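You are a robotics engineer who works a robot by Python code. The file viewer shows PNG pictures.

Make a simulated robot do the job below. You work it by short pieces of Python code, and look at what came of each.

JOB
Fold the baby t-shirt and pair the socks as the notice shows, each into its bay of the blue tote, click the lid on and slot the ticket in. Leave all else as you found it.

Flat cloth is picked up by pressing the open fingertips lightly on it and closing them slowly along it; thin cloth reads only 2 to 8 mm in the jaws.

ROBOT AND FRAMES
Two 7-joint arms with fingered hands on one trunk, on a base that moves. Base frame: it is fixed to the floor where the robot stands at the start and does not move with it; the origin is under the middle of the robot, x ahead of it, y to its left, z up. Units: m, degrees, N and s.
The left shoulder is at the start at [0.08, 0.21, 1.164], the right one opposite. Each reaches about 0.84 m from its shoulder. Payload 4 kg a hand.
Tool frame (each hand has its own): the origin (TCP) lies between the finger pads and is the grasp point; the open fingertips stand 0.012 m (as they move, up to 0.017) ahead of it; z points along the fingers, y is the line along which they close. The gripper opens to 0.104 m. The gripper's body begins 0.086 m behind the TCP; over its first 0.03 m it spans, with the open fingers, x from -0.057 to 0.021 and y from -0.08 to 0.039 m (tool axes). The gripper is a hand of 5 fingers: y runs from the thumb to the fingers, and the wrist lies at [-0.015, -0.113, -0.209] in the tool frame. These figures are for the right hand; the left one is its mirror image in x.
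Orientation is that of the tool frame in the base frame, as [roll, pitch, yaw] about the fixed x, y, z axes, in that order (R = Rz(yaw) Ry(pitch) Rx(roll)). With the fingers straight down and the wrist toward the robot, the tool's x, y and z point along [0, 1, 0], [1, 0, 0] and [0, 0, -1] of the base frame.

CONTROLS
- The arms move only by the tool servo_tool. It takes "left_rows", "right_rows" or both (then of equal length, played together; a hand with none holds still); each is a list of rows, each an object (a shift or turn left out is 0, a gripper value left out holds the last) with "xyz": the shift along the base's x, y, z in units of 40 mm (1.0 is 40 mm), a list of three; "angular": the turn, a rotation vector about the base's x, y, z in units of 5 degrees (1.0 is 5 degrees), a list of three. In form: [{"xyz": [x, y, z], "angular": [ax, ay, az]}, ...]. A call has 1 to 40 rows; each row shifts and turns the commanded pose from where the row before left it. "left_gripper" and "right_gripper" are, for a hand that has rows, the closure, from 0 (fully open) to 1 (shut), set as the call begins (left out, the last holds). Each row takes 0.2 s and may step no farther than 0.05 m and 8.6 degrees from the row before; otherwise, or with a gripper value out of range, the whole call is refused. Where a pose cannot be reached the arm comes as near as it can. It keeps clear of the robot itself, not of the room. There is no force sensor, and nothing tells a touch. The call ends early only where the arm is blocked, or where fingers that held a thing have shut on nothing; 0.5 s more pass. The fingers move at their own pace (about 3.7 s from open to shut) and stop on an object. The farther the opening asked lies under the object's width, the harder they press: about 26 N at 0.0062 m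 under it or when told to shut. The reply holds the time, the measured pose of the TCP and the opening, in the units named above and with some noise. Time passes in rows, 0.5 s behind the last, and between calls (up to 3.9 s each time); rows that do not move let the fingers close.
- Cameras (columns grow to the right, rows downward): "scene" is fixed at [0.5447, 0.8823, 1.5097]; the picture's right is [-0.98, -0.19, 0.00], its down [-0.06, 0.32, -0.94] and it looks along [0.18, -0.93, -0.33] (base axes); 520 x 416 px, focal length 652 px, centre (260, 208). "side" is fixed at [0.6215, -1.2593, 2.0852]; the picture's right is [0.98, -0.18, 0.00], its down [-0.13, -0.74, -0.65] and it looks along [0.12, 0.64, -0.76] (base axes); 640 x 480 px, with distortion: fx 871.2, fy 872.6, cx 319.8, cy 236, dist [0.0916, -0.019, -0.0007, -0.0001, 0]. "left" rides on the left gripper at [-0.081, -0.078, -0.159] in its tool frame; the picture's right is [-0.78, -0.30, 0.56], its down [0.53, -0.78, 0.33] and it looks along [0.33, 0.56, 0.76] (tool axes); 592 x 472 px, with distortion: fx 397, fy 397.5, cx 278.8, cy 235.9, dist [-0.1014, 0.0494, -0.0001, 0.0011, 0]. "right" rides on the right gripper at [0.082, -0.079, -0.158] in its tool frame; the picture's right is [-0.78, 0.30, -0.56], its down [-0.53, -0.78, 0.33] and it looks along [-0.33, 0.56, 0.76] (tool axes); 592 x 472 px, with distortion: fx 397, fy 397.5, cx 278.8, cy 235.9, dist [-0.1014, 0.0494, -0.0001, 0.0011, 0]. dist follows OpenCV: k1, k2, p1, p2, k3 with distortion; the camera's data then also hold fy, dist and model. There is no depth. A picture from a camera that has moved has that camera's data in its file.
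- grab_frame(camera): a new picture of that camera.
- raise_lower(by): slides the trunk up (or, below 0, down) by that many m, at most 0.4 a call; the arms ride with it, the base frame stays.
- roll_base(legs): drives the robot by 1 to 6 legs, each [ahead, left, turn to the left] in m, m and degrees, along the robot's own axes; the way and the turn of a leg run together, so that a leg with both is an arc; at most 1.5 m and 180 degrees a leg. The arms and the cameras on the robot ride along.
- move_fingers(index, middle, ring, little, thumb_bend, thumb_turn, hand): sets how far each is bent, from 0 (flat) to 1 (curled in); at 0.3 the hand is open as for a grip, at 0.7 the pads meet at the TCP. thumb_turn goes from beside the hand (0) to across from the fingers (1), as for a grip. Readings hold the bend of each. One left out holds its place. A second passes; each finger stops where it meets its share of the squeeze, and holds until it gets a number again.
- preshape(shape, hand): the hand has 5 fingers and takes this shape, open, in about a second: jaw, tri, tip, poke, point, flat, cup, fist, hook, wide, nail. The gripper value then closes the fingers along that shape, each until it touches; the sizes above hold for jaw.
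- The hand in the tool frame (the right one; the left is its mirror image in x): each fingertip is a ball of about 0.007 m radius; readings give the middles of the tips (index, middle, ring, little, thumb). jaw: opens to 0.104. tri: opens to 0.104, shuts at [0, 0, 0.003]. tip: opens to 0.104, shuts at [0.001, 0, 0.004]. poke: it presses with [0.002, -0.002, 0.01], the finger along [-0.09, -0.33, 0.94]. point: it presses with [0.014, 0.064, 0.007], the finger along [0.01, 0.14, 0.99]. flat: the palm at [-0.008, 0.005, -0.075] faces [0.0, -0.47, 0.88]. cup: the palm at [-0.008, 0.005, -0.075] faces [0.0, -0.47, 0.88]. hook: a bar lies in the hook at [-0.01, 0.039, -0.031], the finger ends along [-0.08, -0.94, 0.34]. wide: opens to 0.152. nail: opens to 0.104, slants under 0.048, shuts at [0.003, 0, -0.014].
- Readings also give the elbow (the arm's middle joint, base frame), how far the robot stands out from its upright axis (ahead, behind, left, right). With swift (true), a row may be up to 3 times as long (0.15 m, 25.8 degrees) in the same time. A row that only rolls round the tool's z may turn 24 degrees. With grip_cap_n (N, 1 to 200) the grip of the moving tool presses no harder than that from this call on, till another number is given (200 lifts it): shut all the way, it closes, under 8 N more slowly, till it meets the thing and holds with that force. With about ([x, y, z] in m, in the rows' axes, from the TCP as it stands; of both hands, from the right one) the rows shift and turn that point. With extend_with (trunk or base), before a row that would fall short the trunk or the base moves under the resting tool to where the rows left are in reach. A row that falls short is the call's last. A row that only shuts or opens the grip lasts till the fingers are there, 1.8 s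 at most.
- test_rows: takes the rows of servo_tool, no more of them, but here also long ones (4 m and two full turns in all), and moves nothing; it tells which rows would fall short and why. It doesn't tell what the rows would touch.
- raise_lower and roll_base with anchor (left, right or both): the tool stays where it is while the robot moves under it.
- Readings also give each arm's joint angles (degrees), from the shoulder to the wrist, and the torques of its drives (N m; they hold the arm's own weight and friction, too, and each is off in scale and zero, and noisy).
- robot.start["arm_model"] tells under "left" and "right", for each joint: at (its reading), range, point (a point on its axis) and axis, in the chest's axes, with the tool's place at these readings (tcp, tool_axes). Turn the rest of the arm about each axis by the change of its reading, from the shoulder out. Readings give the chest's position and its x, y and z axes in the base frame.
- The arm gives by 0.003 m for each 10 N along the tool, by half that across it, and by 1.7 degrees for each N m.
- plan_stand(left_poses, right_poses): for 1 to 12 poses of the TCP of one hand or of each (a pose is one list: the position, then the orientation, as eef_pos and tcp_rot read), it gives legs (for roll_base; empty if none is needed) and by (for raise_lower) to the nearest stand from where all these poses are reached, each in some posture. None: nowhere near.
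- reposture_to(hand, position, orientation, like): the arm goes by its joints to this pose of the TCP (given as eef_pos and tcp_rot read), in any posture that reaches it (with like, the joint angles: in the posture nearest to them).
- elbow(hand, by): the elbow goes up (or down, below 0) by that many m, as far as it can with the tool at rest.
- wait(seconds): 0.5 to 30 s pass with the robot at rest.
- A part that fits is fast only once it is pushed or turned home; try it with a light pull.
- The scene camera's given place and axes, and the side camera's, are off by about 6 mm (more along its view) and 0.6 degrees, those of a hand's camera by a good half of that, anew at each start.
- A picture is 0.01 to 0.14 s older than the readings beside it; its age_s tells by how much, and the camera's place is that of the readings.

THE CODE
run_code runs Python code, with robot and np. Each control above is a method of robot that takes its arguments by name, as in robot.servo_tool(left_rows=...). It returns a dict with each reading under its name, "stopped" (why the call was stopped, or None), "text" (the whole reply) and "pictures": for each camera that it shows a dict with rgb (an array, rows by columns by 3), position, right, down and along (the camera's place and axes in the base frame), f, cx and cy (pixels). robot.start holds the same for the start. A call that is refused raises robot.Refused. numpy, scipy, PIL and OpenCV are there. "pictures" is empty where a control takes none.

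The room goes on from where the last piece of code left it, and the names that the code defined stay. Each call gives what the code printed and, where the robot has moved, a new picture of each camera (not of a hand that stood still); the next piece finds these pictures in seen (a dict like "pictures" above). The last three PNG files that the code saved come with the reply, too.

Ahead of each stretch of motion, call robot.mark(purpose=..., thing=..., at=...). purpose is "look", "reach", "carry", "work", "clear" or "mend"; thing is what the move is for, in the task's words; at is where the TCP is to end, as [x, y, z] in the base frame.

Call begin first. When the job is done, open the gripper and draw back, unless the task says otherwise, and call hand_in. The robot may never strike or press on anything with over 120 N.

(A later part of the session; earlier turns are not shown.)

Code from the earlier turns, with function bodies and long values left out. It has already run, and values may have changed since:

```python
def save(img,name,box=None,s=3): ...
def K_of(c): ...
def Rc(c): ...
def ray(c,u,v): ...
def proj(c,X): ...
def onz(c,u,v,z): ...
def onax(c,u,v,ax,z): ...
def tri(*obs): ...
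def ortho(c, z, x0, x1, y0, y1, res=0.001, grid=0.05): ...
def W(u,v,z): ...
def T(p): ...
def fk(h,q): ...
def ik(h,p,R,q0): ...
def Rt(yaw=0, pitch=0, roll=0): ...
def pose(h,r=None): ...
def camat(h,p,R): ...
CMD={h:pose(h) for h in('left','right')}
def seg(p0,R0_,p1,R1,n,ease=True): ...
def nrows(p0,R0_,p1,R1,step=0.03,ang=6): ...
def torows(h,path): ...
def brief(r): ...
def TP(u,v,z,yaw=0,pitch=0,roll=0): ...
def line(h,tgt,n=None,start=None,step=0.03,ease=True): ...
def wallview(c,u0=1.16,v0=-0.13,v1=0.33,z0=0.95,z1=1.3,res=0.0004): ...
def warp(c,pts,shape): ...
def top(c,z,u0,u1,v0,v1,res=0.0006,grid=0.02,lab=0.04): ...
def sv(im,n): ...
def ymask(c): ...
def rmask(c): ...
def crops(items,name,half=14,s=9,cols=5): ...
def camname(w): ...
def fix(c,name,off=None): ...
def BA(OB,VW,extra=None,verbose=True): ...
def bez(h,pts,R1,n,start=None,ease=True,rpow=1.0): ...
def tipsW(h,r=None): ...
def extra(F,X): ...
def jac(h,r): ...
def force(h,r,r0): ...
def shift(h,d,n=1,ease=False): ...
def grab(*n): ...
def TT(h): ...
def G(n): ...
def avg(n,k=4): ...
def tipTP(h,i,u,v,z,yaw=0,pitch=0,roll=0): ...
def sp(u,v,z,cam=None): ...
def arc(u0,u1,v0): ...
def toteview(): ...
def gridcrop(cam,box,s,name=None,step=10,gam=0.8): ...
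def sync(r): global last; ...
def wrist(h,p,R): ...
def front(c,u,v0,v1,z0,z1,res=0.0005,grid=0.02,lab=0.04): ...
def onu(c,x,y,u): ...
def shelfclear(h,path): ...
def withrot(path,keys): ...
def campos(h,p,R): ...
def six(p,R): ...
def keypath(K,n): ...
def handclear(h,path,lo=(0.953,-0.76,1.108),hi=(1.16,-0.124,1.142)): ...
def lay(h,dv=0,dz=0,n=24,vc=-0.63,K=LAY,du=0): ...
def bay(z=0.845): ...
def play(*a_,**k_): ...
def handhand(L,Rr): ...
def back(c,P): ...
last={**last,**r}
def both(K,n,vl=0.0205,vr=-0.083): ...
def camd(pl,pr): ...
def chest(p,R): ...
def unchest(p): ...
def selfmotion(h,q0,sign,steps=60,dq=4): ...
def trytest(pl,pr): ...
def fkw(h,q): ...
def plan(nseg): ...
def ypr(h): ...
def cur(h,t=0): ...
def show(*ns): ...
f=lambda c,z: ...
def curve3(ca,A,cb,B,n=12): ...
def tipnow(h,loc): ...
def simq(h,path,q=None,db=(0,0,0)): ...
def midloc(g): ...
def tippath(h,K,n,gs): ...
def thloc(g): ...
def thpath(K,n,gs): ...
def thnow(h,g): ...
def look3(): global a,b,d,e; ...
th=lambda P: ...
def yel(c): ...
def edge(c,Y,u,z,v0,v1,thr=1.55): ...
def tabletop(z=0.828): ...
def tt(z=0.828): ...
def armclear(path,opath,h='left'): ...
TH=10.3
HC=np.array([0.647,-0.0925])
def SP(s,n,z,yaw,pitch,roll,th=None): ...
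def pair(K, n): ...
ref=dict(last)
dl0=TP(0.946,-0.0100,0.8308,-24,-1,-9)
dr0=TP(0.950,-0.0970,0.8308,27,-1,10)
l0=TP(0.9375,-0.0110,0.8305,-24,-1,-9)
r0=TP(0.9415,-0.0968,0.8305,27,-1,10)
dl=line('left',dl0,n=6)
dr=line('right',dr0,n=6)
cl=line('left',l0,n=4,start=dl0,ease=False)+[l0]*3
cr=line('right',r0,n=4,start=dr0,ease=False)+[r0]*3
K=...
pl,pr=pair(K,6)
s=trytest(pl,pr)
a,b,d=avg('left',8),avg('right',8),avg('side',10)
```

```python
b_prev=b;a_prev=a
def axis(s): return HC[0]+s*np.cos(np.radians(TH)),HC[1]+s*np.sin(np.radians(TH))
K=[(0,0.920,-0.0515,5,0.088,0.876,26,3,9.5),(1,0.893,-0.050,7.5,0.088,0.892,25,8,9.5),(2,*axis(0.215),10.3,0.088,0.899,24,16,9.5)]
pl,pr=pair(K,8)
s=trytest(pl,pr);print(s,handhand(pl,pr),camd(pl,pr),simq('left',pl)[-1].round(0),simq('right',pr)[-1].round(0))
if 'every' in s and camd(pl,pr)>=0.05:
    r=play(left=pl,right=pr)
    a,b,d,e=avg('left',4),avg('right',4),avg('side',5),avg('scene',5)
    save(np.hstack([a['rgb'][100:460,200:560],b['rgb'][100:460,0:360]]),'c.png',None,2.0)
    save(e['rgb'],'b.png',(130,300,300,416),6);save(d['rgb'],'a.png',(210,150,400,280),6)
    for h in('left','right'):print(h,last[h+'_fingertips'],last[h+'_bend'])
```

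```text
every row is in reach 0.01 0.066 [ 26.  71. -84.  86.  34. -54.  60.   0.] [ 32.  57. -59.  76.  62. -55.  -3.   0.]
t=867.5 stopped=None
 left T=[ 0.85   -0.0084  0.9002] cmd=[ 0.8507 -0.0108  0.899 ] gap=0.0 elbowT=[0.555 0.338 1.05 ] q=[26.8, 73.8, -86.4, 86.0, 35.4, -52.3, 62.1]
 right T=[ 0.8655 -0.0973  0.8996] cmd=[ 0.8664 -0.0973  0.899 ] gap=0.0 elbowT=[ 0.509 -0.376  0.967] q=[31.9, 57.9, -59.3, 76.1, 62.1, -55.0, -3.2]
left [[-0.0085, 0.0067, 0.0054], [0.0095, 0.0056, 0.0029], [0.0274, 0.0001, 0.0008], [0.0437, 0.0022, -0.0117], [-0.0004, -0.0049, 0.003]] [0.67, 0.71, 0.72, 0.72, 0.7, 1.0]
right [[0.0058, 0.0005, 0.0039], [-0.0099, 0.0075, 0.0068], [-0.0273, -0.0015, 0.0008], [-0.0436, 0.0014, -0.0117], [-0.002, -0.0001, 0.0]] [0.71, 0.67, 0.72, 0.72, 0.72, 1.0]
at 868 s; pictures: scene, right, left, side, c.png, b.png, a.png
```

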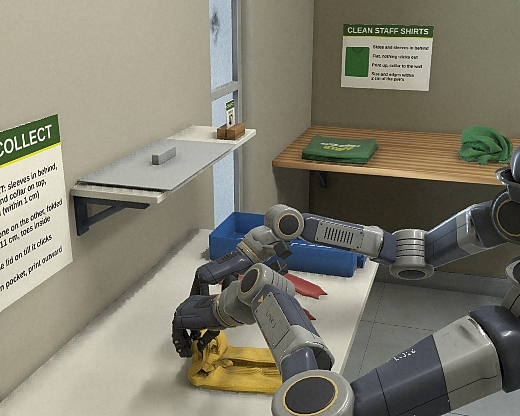

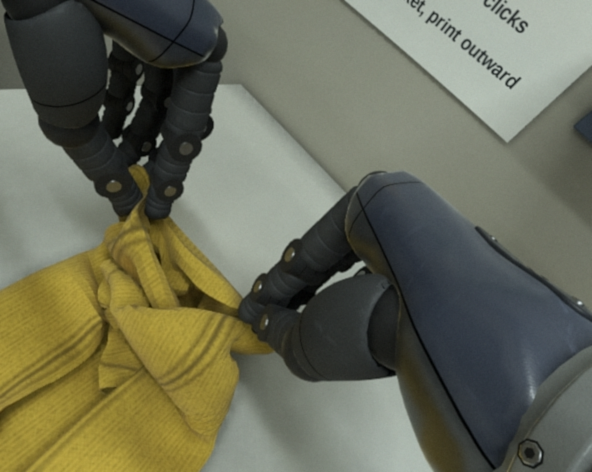

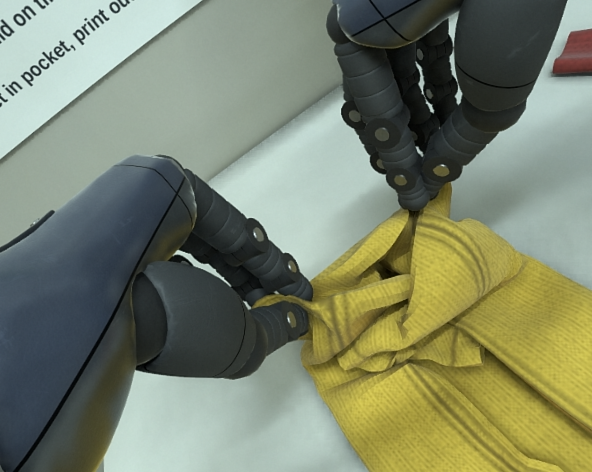

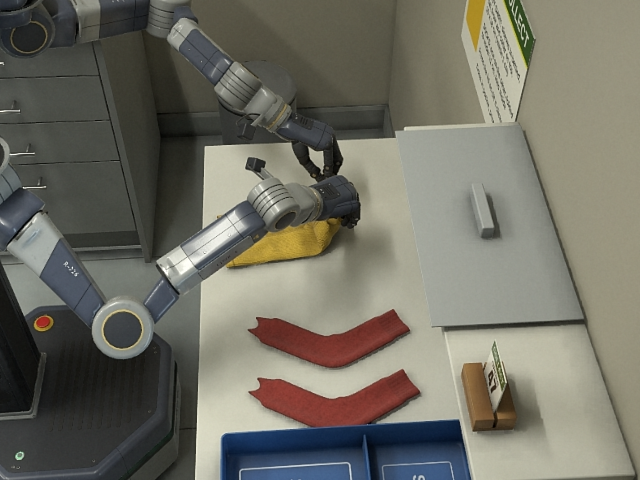

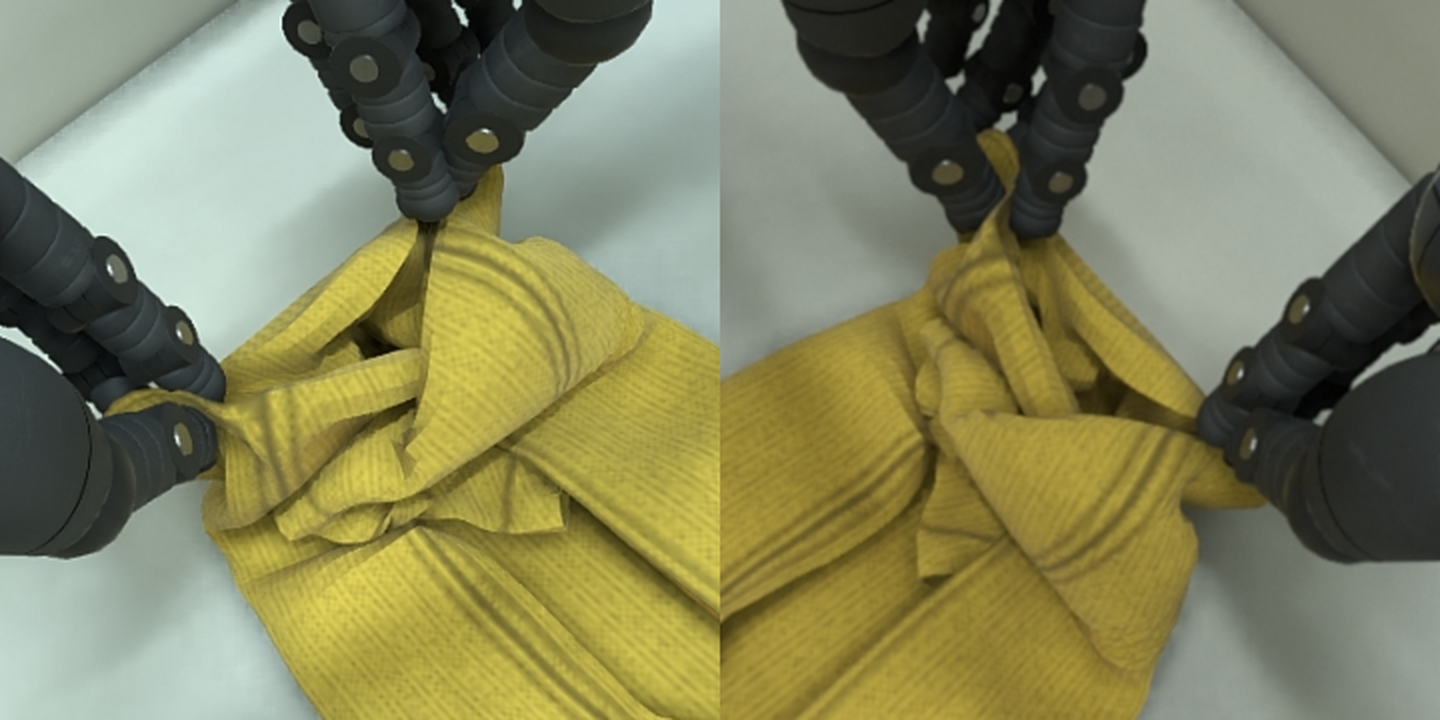

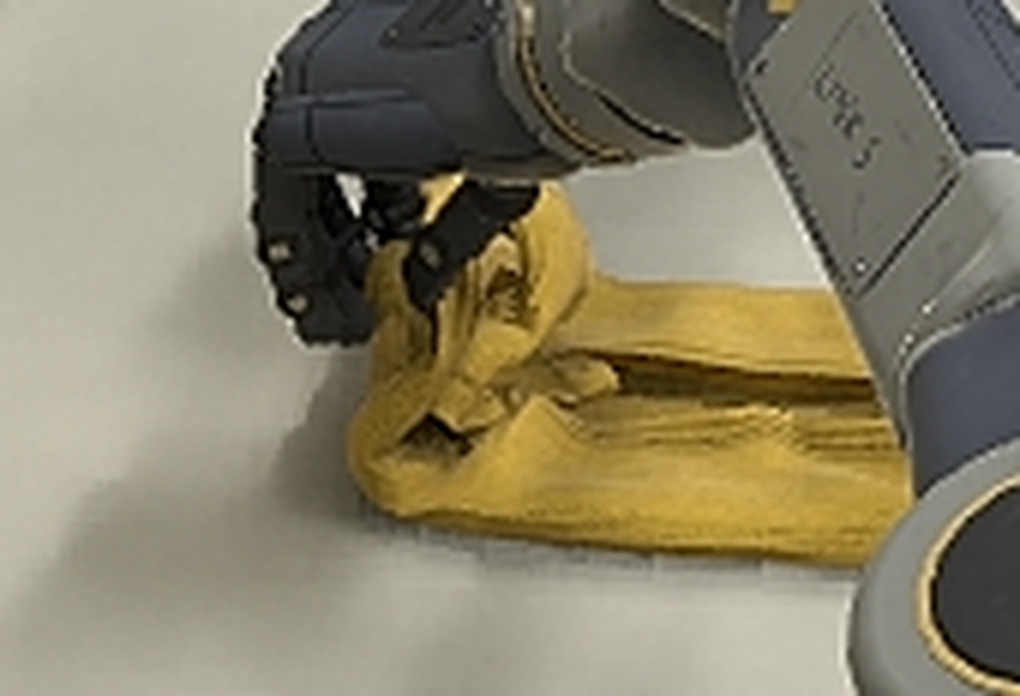

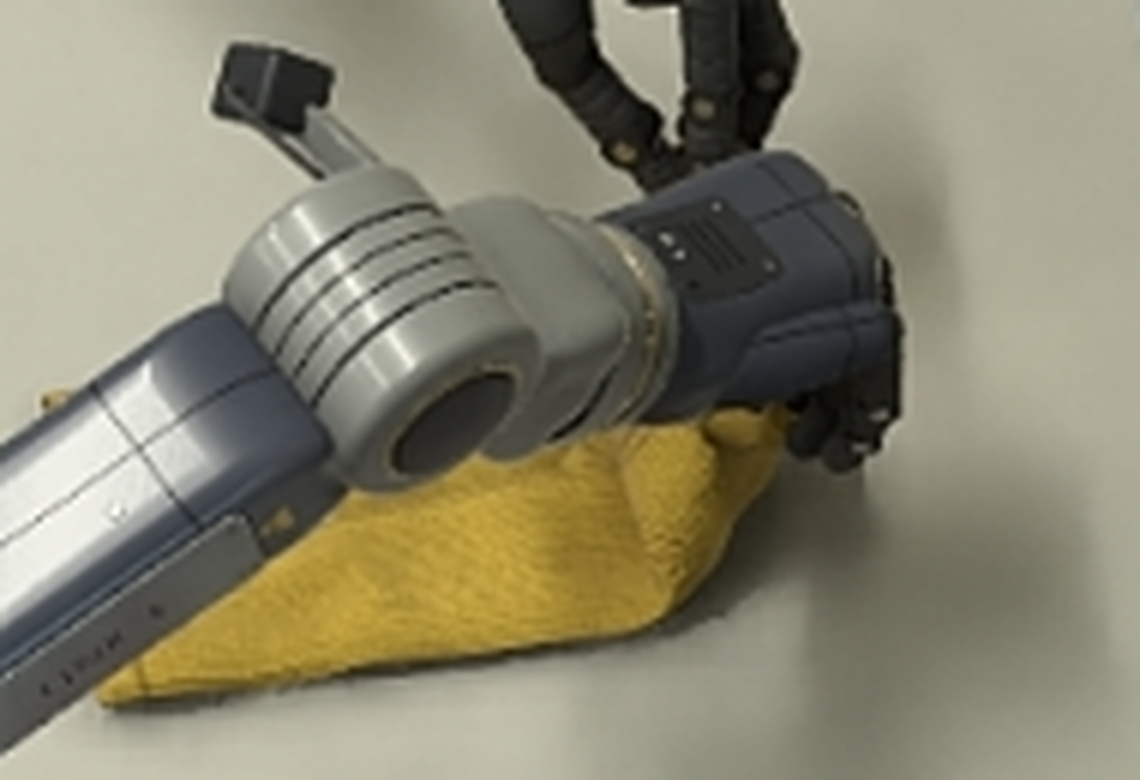

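```python
robot.mark(purpose="work",thing="baby t-shirt",at=W(*axis(0.045),0.899).tolist())
r=robot.roll_base(legs=[[-0.167,-0.031,0]]);sync(r)
a,b,d,e=avg('left',3),avg('right',3),avg('side',8),avg('scene',5)
save(np.hstack([a['rgb'][100:472,200:592],b['rgb'][100:472,0:392]]),'c.png',None,1.8)
save(e['rgb'],'b.png',(180,300,380,416),6)
sv(top(d,0.83,0.60,0.86,-0.19,0.05,res=0.0003),'a.png')
```

```text
t=869.6 stopped=None
 left T=[ 0.6833 -0.04    0.8995] cmd=[ 0.6833 -0.04    0.8995] gap=0.0 elbowT=[0.389 0.307 1.048] q=[26.7, 73.5, -86.4, 86.2, 34.3, -52.4, 62.8]
 right T=[ 0.6987 -0.1286  0.8986] cmd=[ 0.6987 -0.1286  0.8986] gap=0.0 elbowT=[ 0.341 -0.407  0.966] q=[32.0, 57.8, -59.2, 76.0, 62.2, -54.8, -3.5]
base [ 0.0568 -0.0534  0.    ] -6.2 [-0.51, 0.33]
at 870 s; pictures: scene, right, left, side, c.png, b.png, a.png
```

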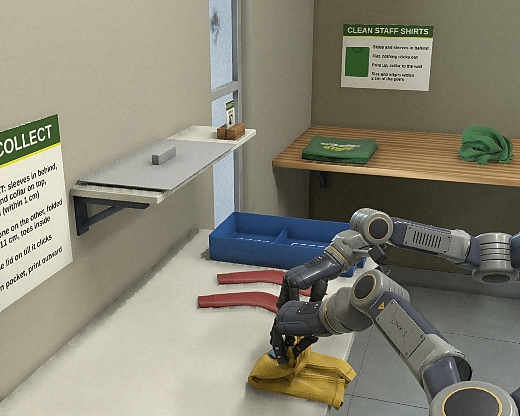

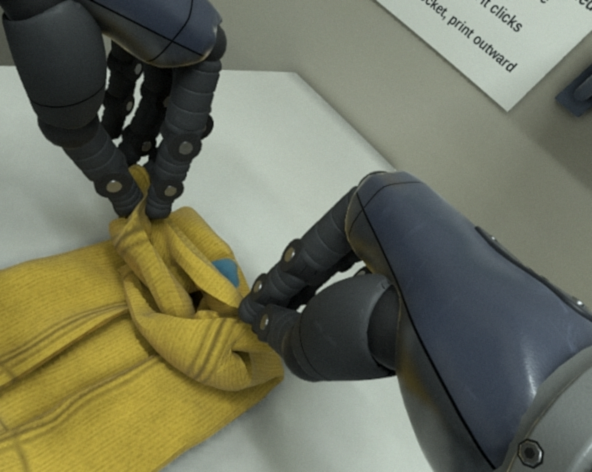

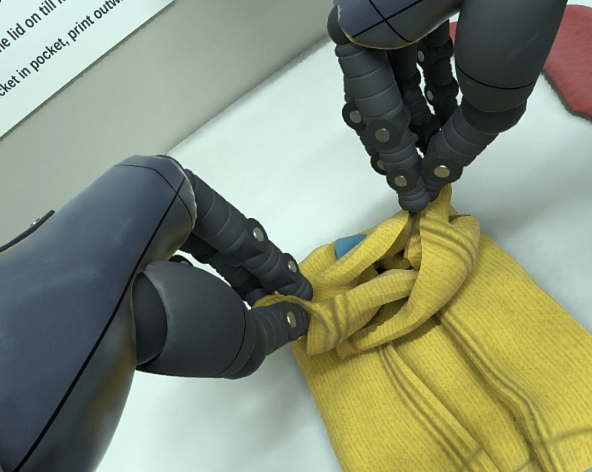

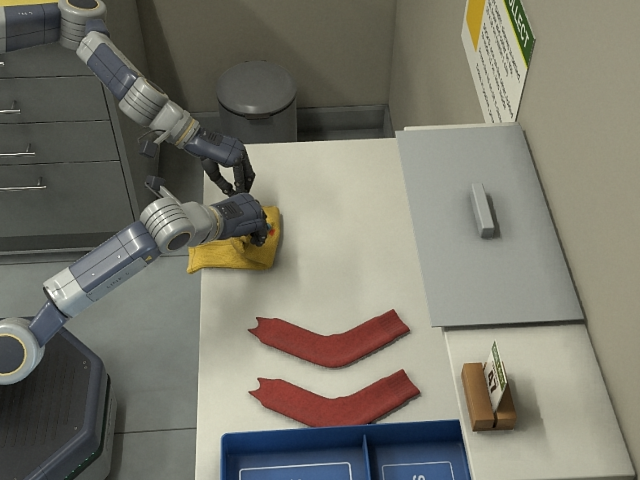

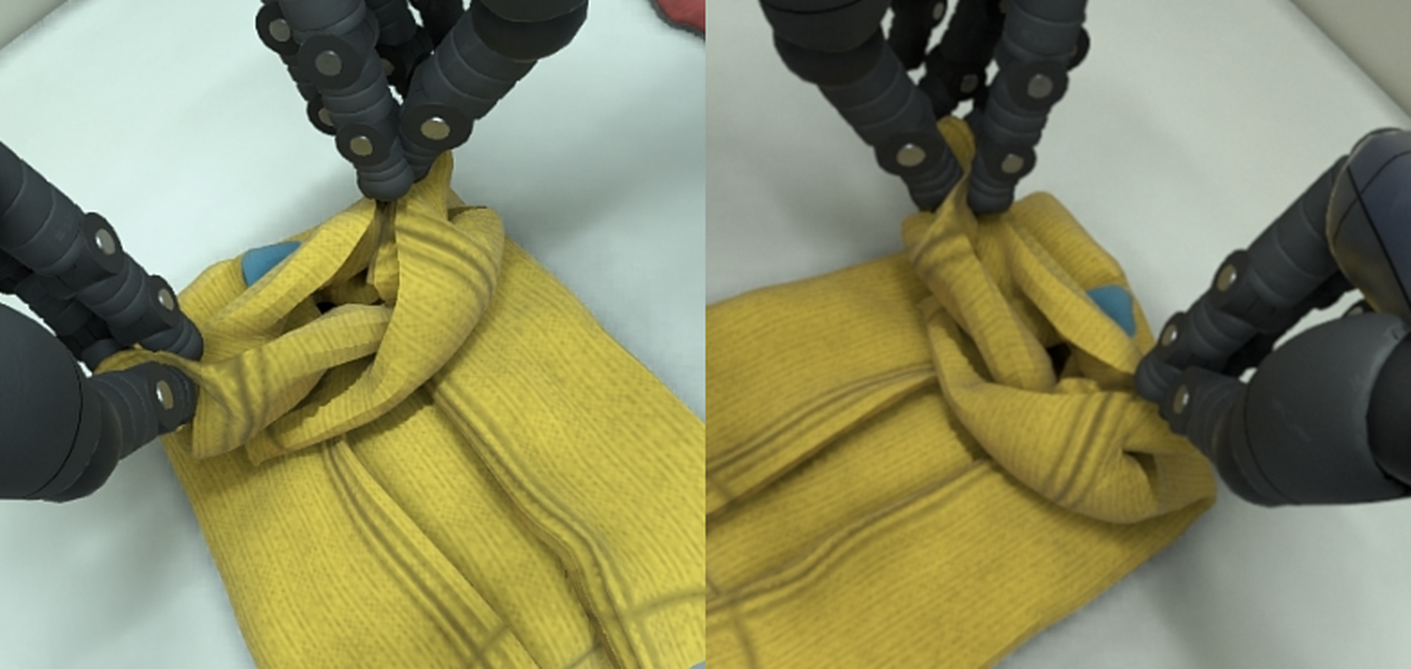

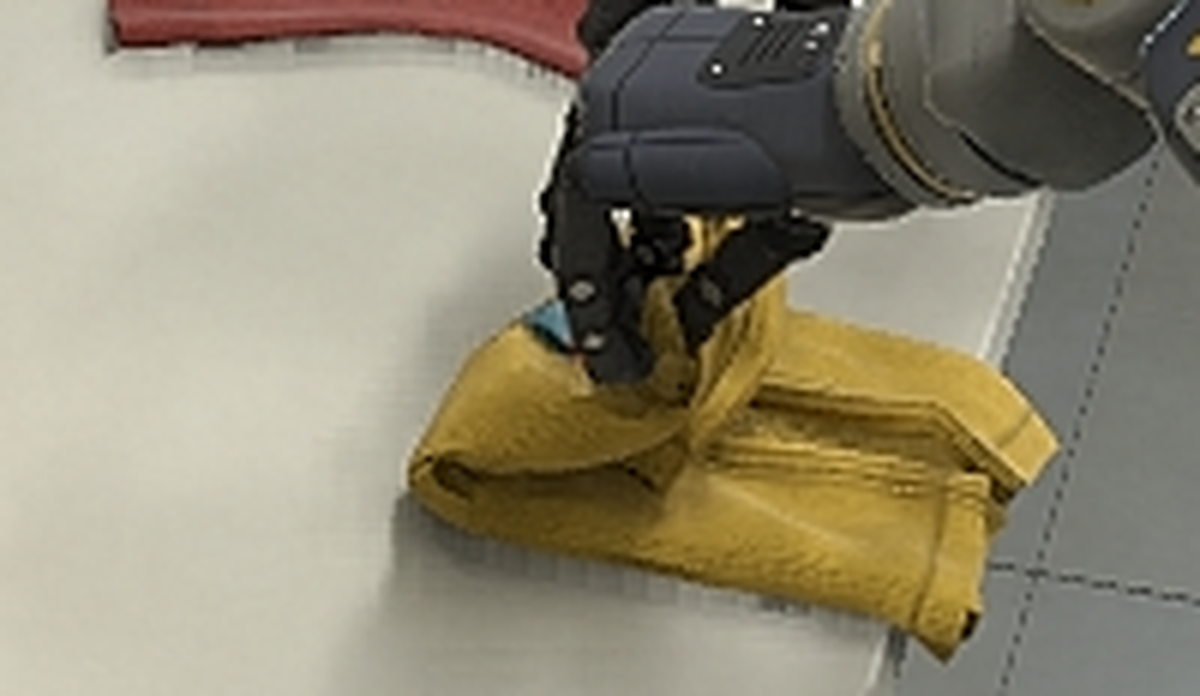

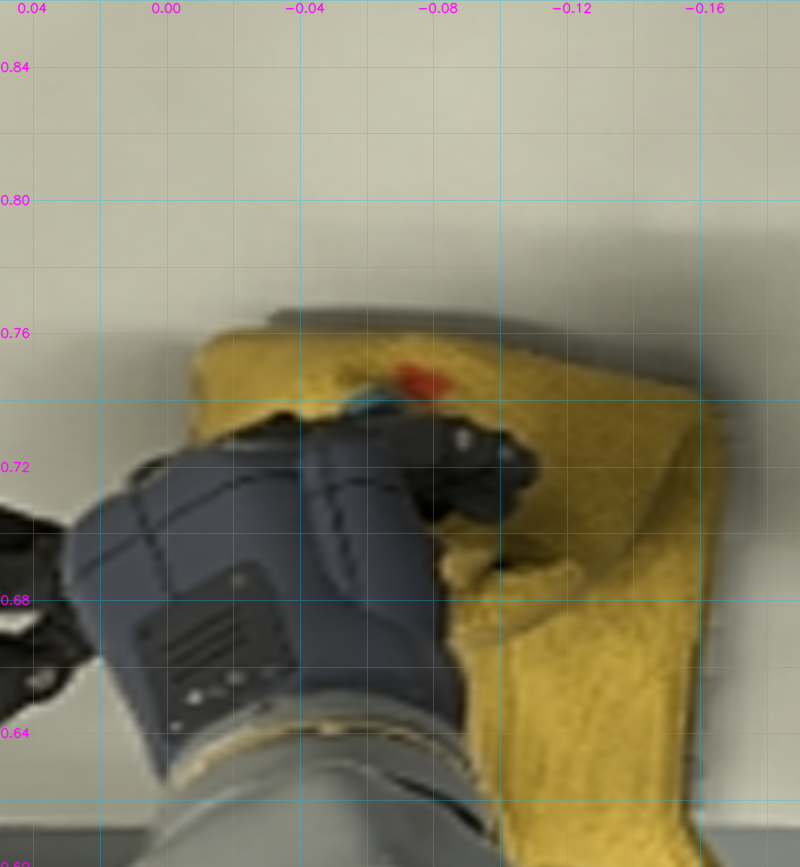

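```python
a,b,d,e=avg('left',4),avg('right',4),avg('side',12),avg('scene',10)
gridcrop(d,(175,190,295,285),9,'a.png',step=5)
gridcrop(e,(240,330,365,416),9,'b.png',step=5)
f=lambda c,z:top(c,z,0.56,0.80,-0.20,0.03,res=0.0003)
sv(np.hstack([f(a,0.827),f(b,0.827)]),'c.png')
```

```text
at 870 s; pictures: a.png, b.png, c.png
```

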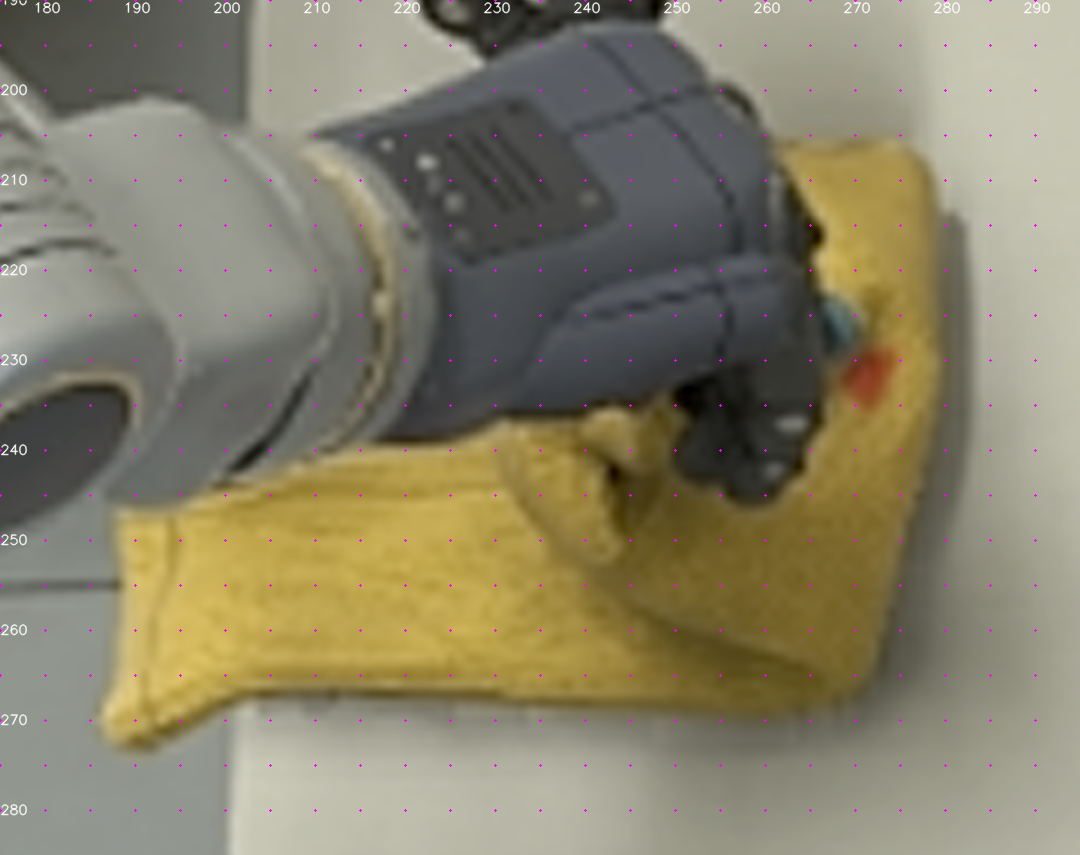

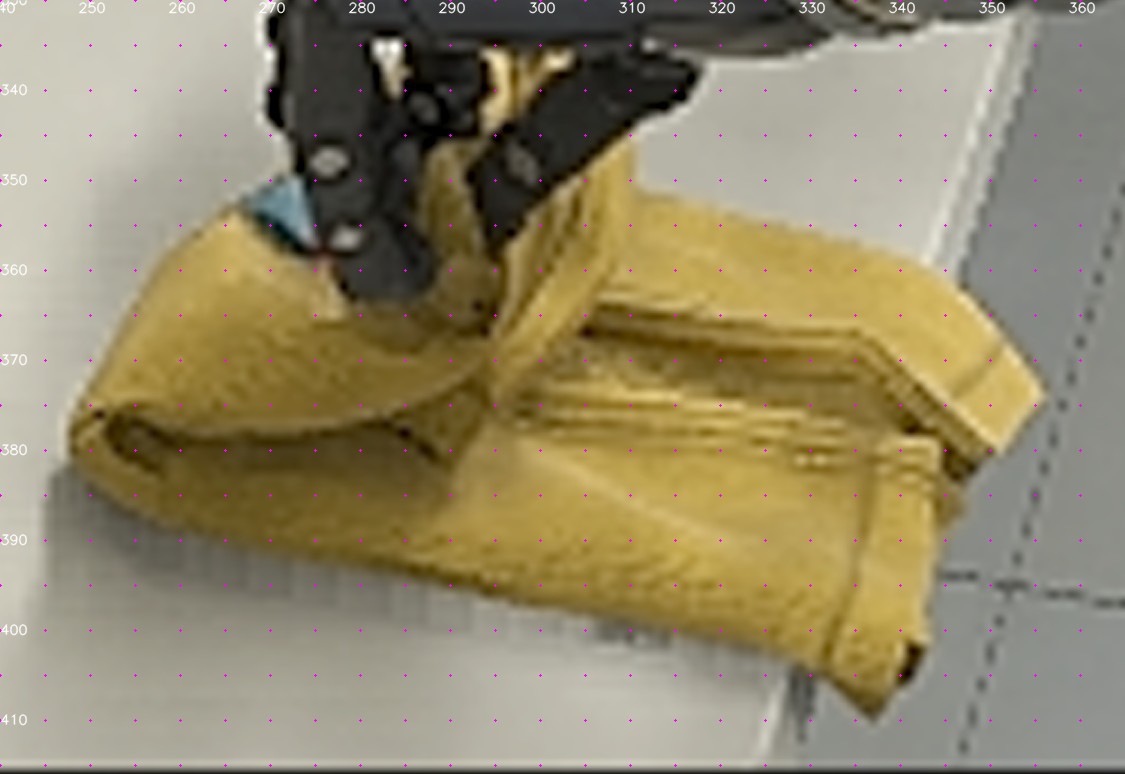

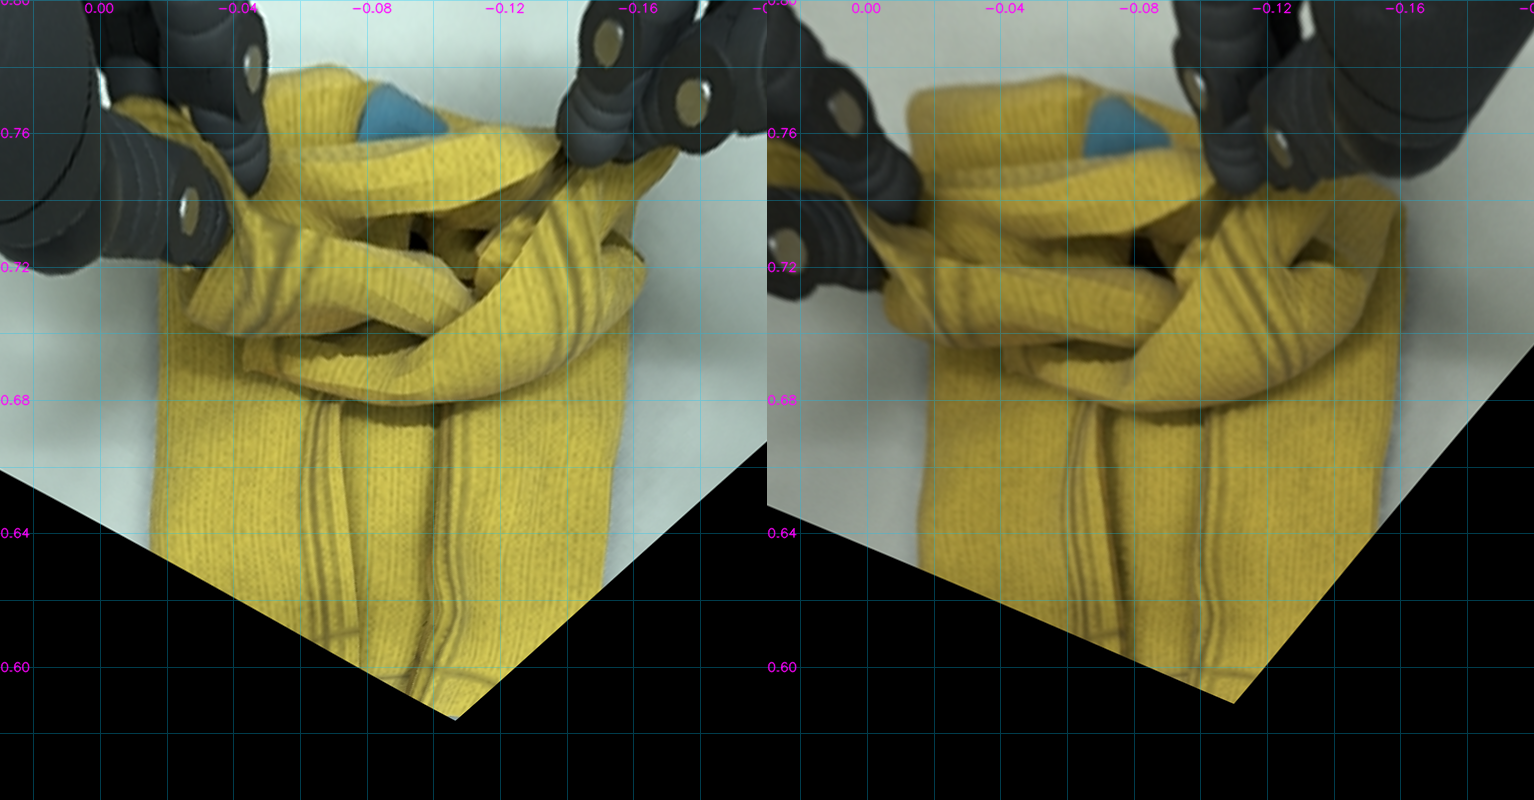

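```python
def cen():
    l,r_=T(CMD['left'][0]),T(CMD['right'][0]);m=(l+r_)/2;dv=l-r_
    th=np.degrees(np.arctan2(-dv[0],dv[1]));yl,pl_,rl=ypr('left');yr,pr_,rr=ypr('right')
    return (0,m[0],m[1],th,np.hypot(dv[0],dv[1]),m[2],(yr-yl)/2,(pl_+pr_)/2,(rr-rl)/2)
def meas():
    global a,b,d,e
    a,b,d,e=avg('left',3),avg('right',3),avg('side',10),avg('scene',8)
    gridcrop(d,(170,180,295,285),8,'a.png',step=5)
    gridcrop(e,(240,310,375,416),8,'b.png',step=5)
    f=lambda c,z:top(c,z,0.56,0.80,-0.20,0.03,res=0.0003)
    sv(np.hstack([f(a,0.827),f(b,0.827)]),'c.png')
print(np.round(cen(),3))
K=[cen(),(1,0.701,-0.086,2,0.088,0.908,24,16,9.5),(2,0.703,-0.088,-4,0.088,0.928,24,16,9.5)]
pl,pr=pair(K,14)
s=trytest(pl,pr);print(s,handhand(pl,pr),camd(pl,pr),simq('left',pl)[-1].round(0),simq('right',pr)[-1].round(0))
if 'every' in s and camd(pl,pr)>=0.05:
    robot.mark(purpose="work",thing="baby t-shirt",at=pr[-1][0].tolist())
    r=play(left=pl,right=pr);meas()
```

```text
[ 0.     0.691 -0.084  9.898  0.09   0.899 24.05  15.85   9.45 ]
every row is in reach 0.021 0.077 [ 27.  80. -85.  77.  61. -41.  34.   0.] [ 31.  58. -59.  84.  43. -60.  22.   0.]
t=873.4 stopped=None
 left T=[ 0.7063 -0.0443  0.9273] cmd=[ 0.7061 -0.0441  0.928 ] gap=0.0 elbowT=[0.394 0.311 1.081] q=[27.1, 79.9, -85.7, 76.7, 61.4, -40.3, 33.9]
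 right T=[ 0.7003 -0.1318  0.9283] cmd=[ 0.6999 -0.1319  0.928 ] gap=0.0 elbowT=[ 0.344 -0.402  0.967] q=[30.8, 58.0, -58.5, 84.4, 43.2, -59.7, 21.5]
at 873 s; pictures: scene, right, left, side, a.png, b.png, c.png
```

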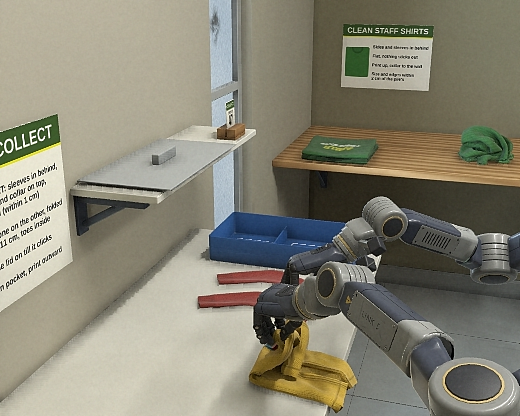

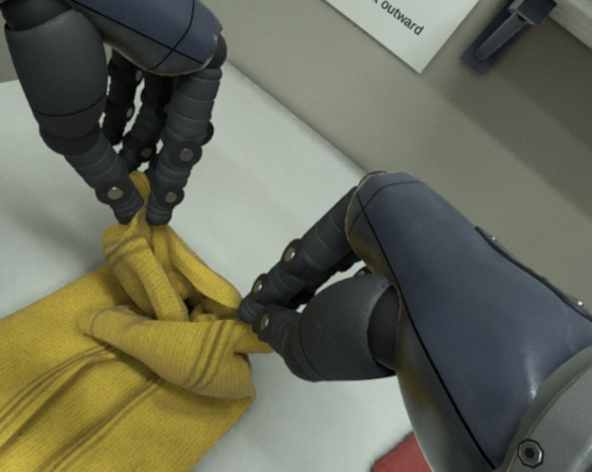

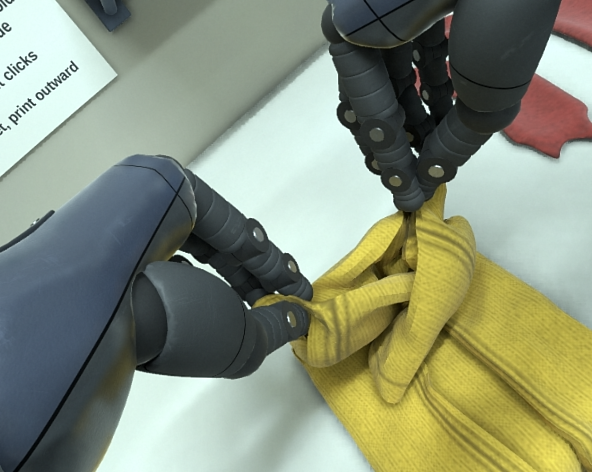

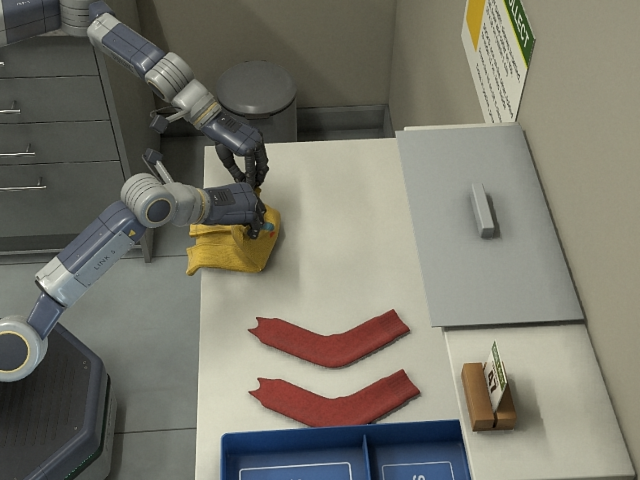

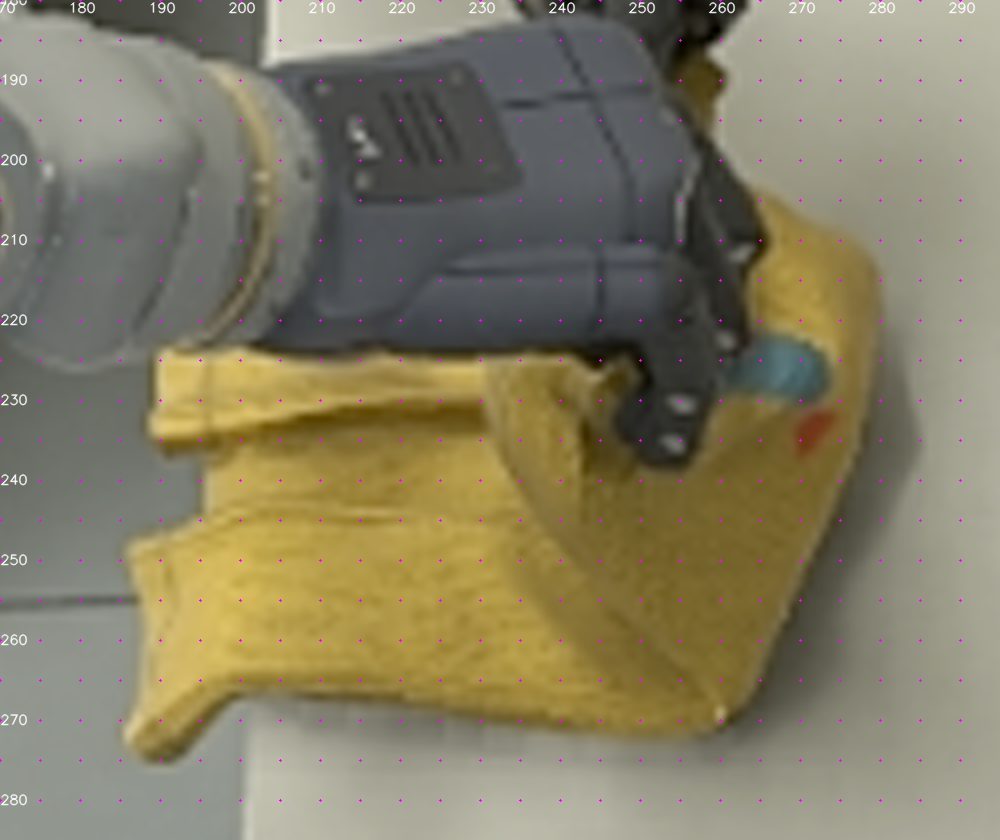

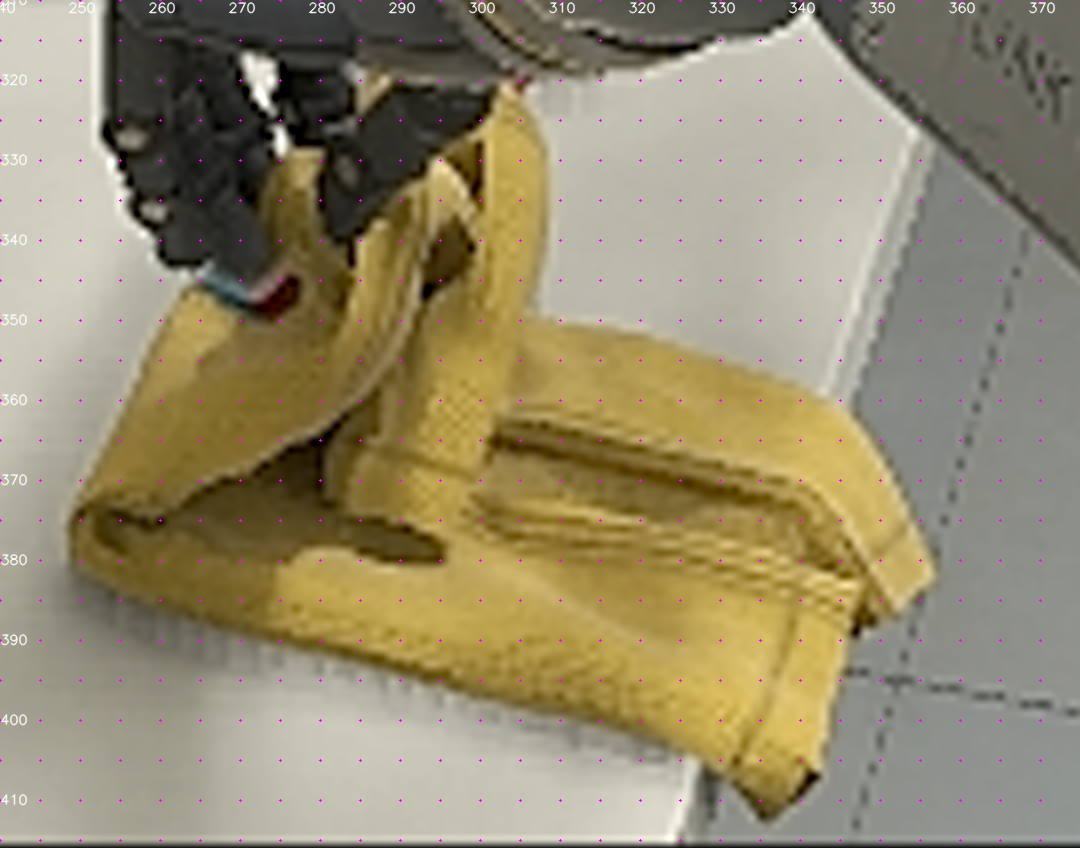

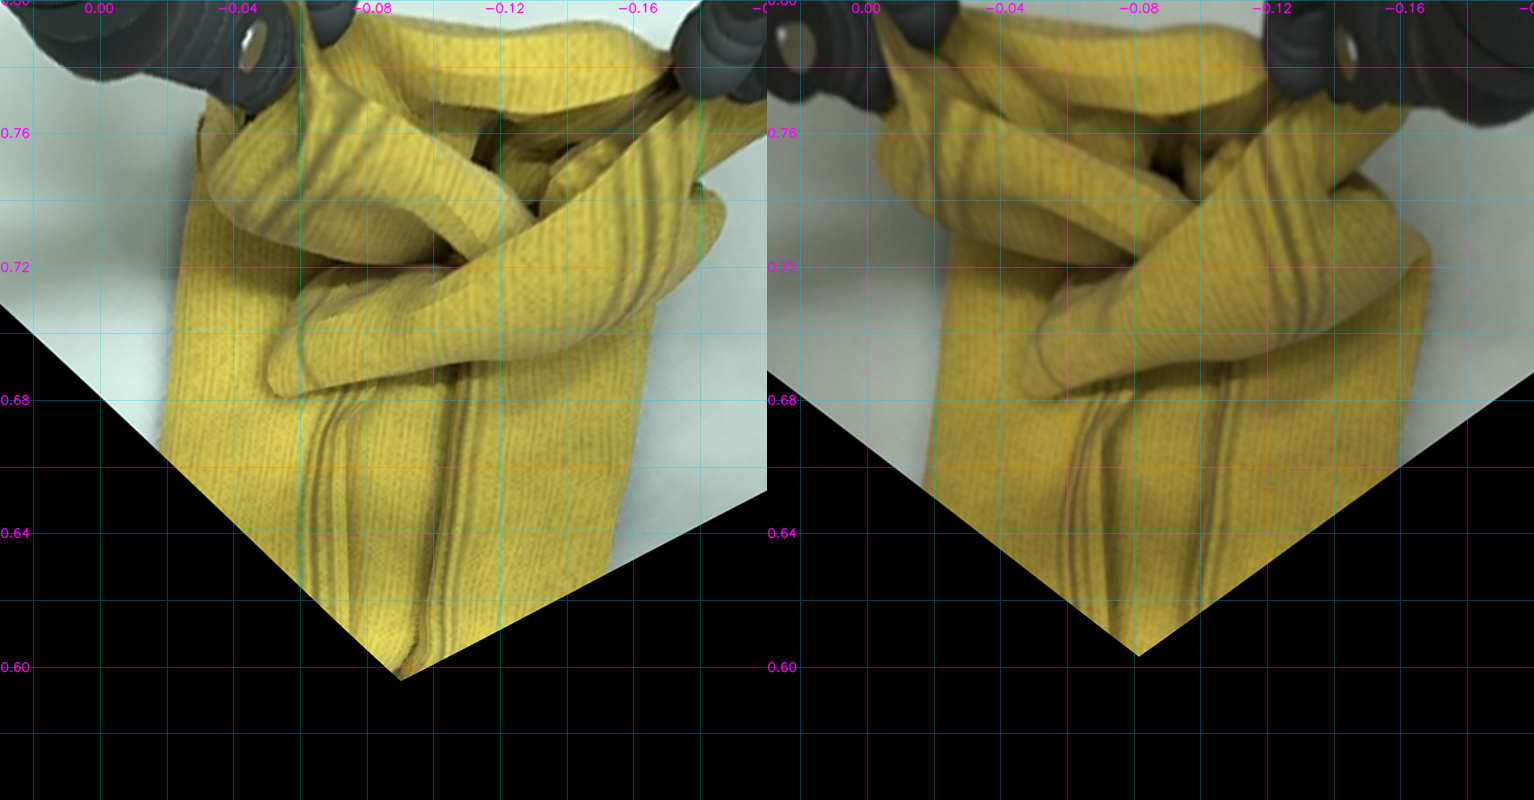

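```python
l1=TP(0.716,-0.048,0.953,-30,16,-9.5);r1=TP(0.706,-0.134,0.938,18,16,9.5)
pl=line('left',l1,n=10);pr=line('right',r1,n=10)
s=trytest(pl,pr);print(s,handhand(pl,pr),camd(pl,pr),simq('left',pl)[-1].round(0),simq('right',pr)[-1].round(0))
if 'every' in s and camd(pl,pr)>=0.05:
    r=play(left=pl,right=pr);meas()
```

```text
every row is in reach 0.02 0.077 [ 25.  83. -83.  73.  69. -42.  27.   0.] [ 30.  59. -58.  84.  42. -61.  24.   0.]
t=875.8 stopped=None
 left T=[ 0.7167 -0.0482  0.9524] cmd=[ 0.716 -0.048  0.953] gap=0.0 elbowT=[0.401 0.304 1.092] q=[25.3, 82.4, -83.0, 73.3, 68.1, -41.8, 26.9]
 right T=[ 0.7052 -0.1335  0.9383] cmd=[ 0.706 -0.134  0.938] gap=0.0 elbowT=[ 0.35  -0.401  0.972] q=[29.7, 59.4, -57.5, 83.9, 42.0, -61.2, 24.0]
at 876 s; pictures: scene, right, left, side, a.png, b.png, c.png
```

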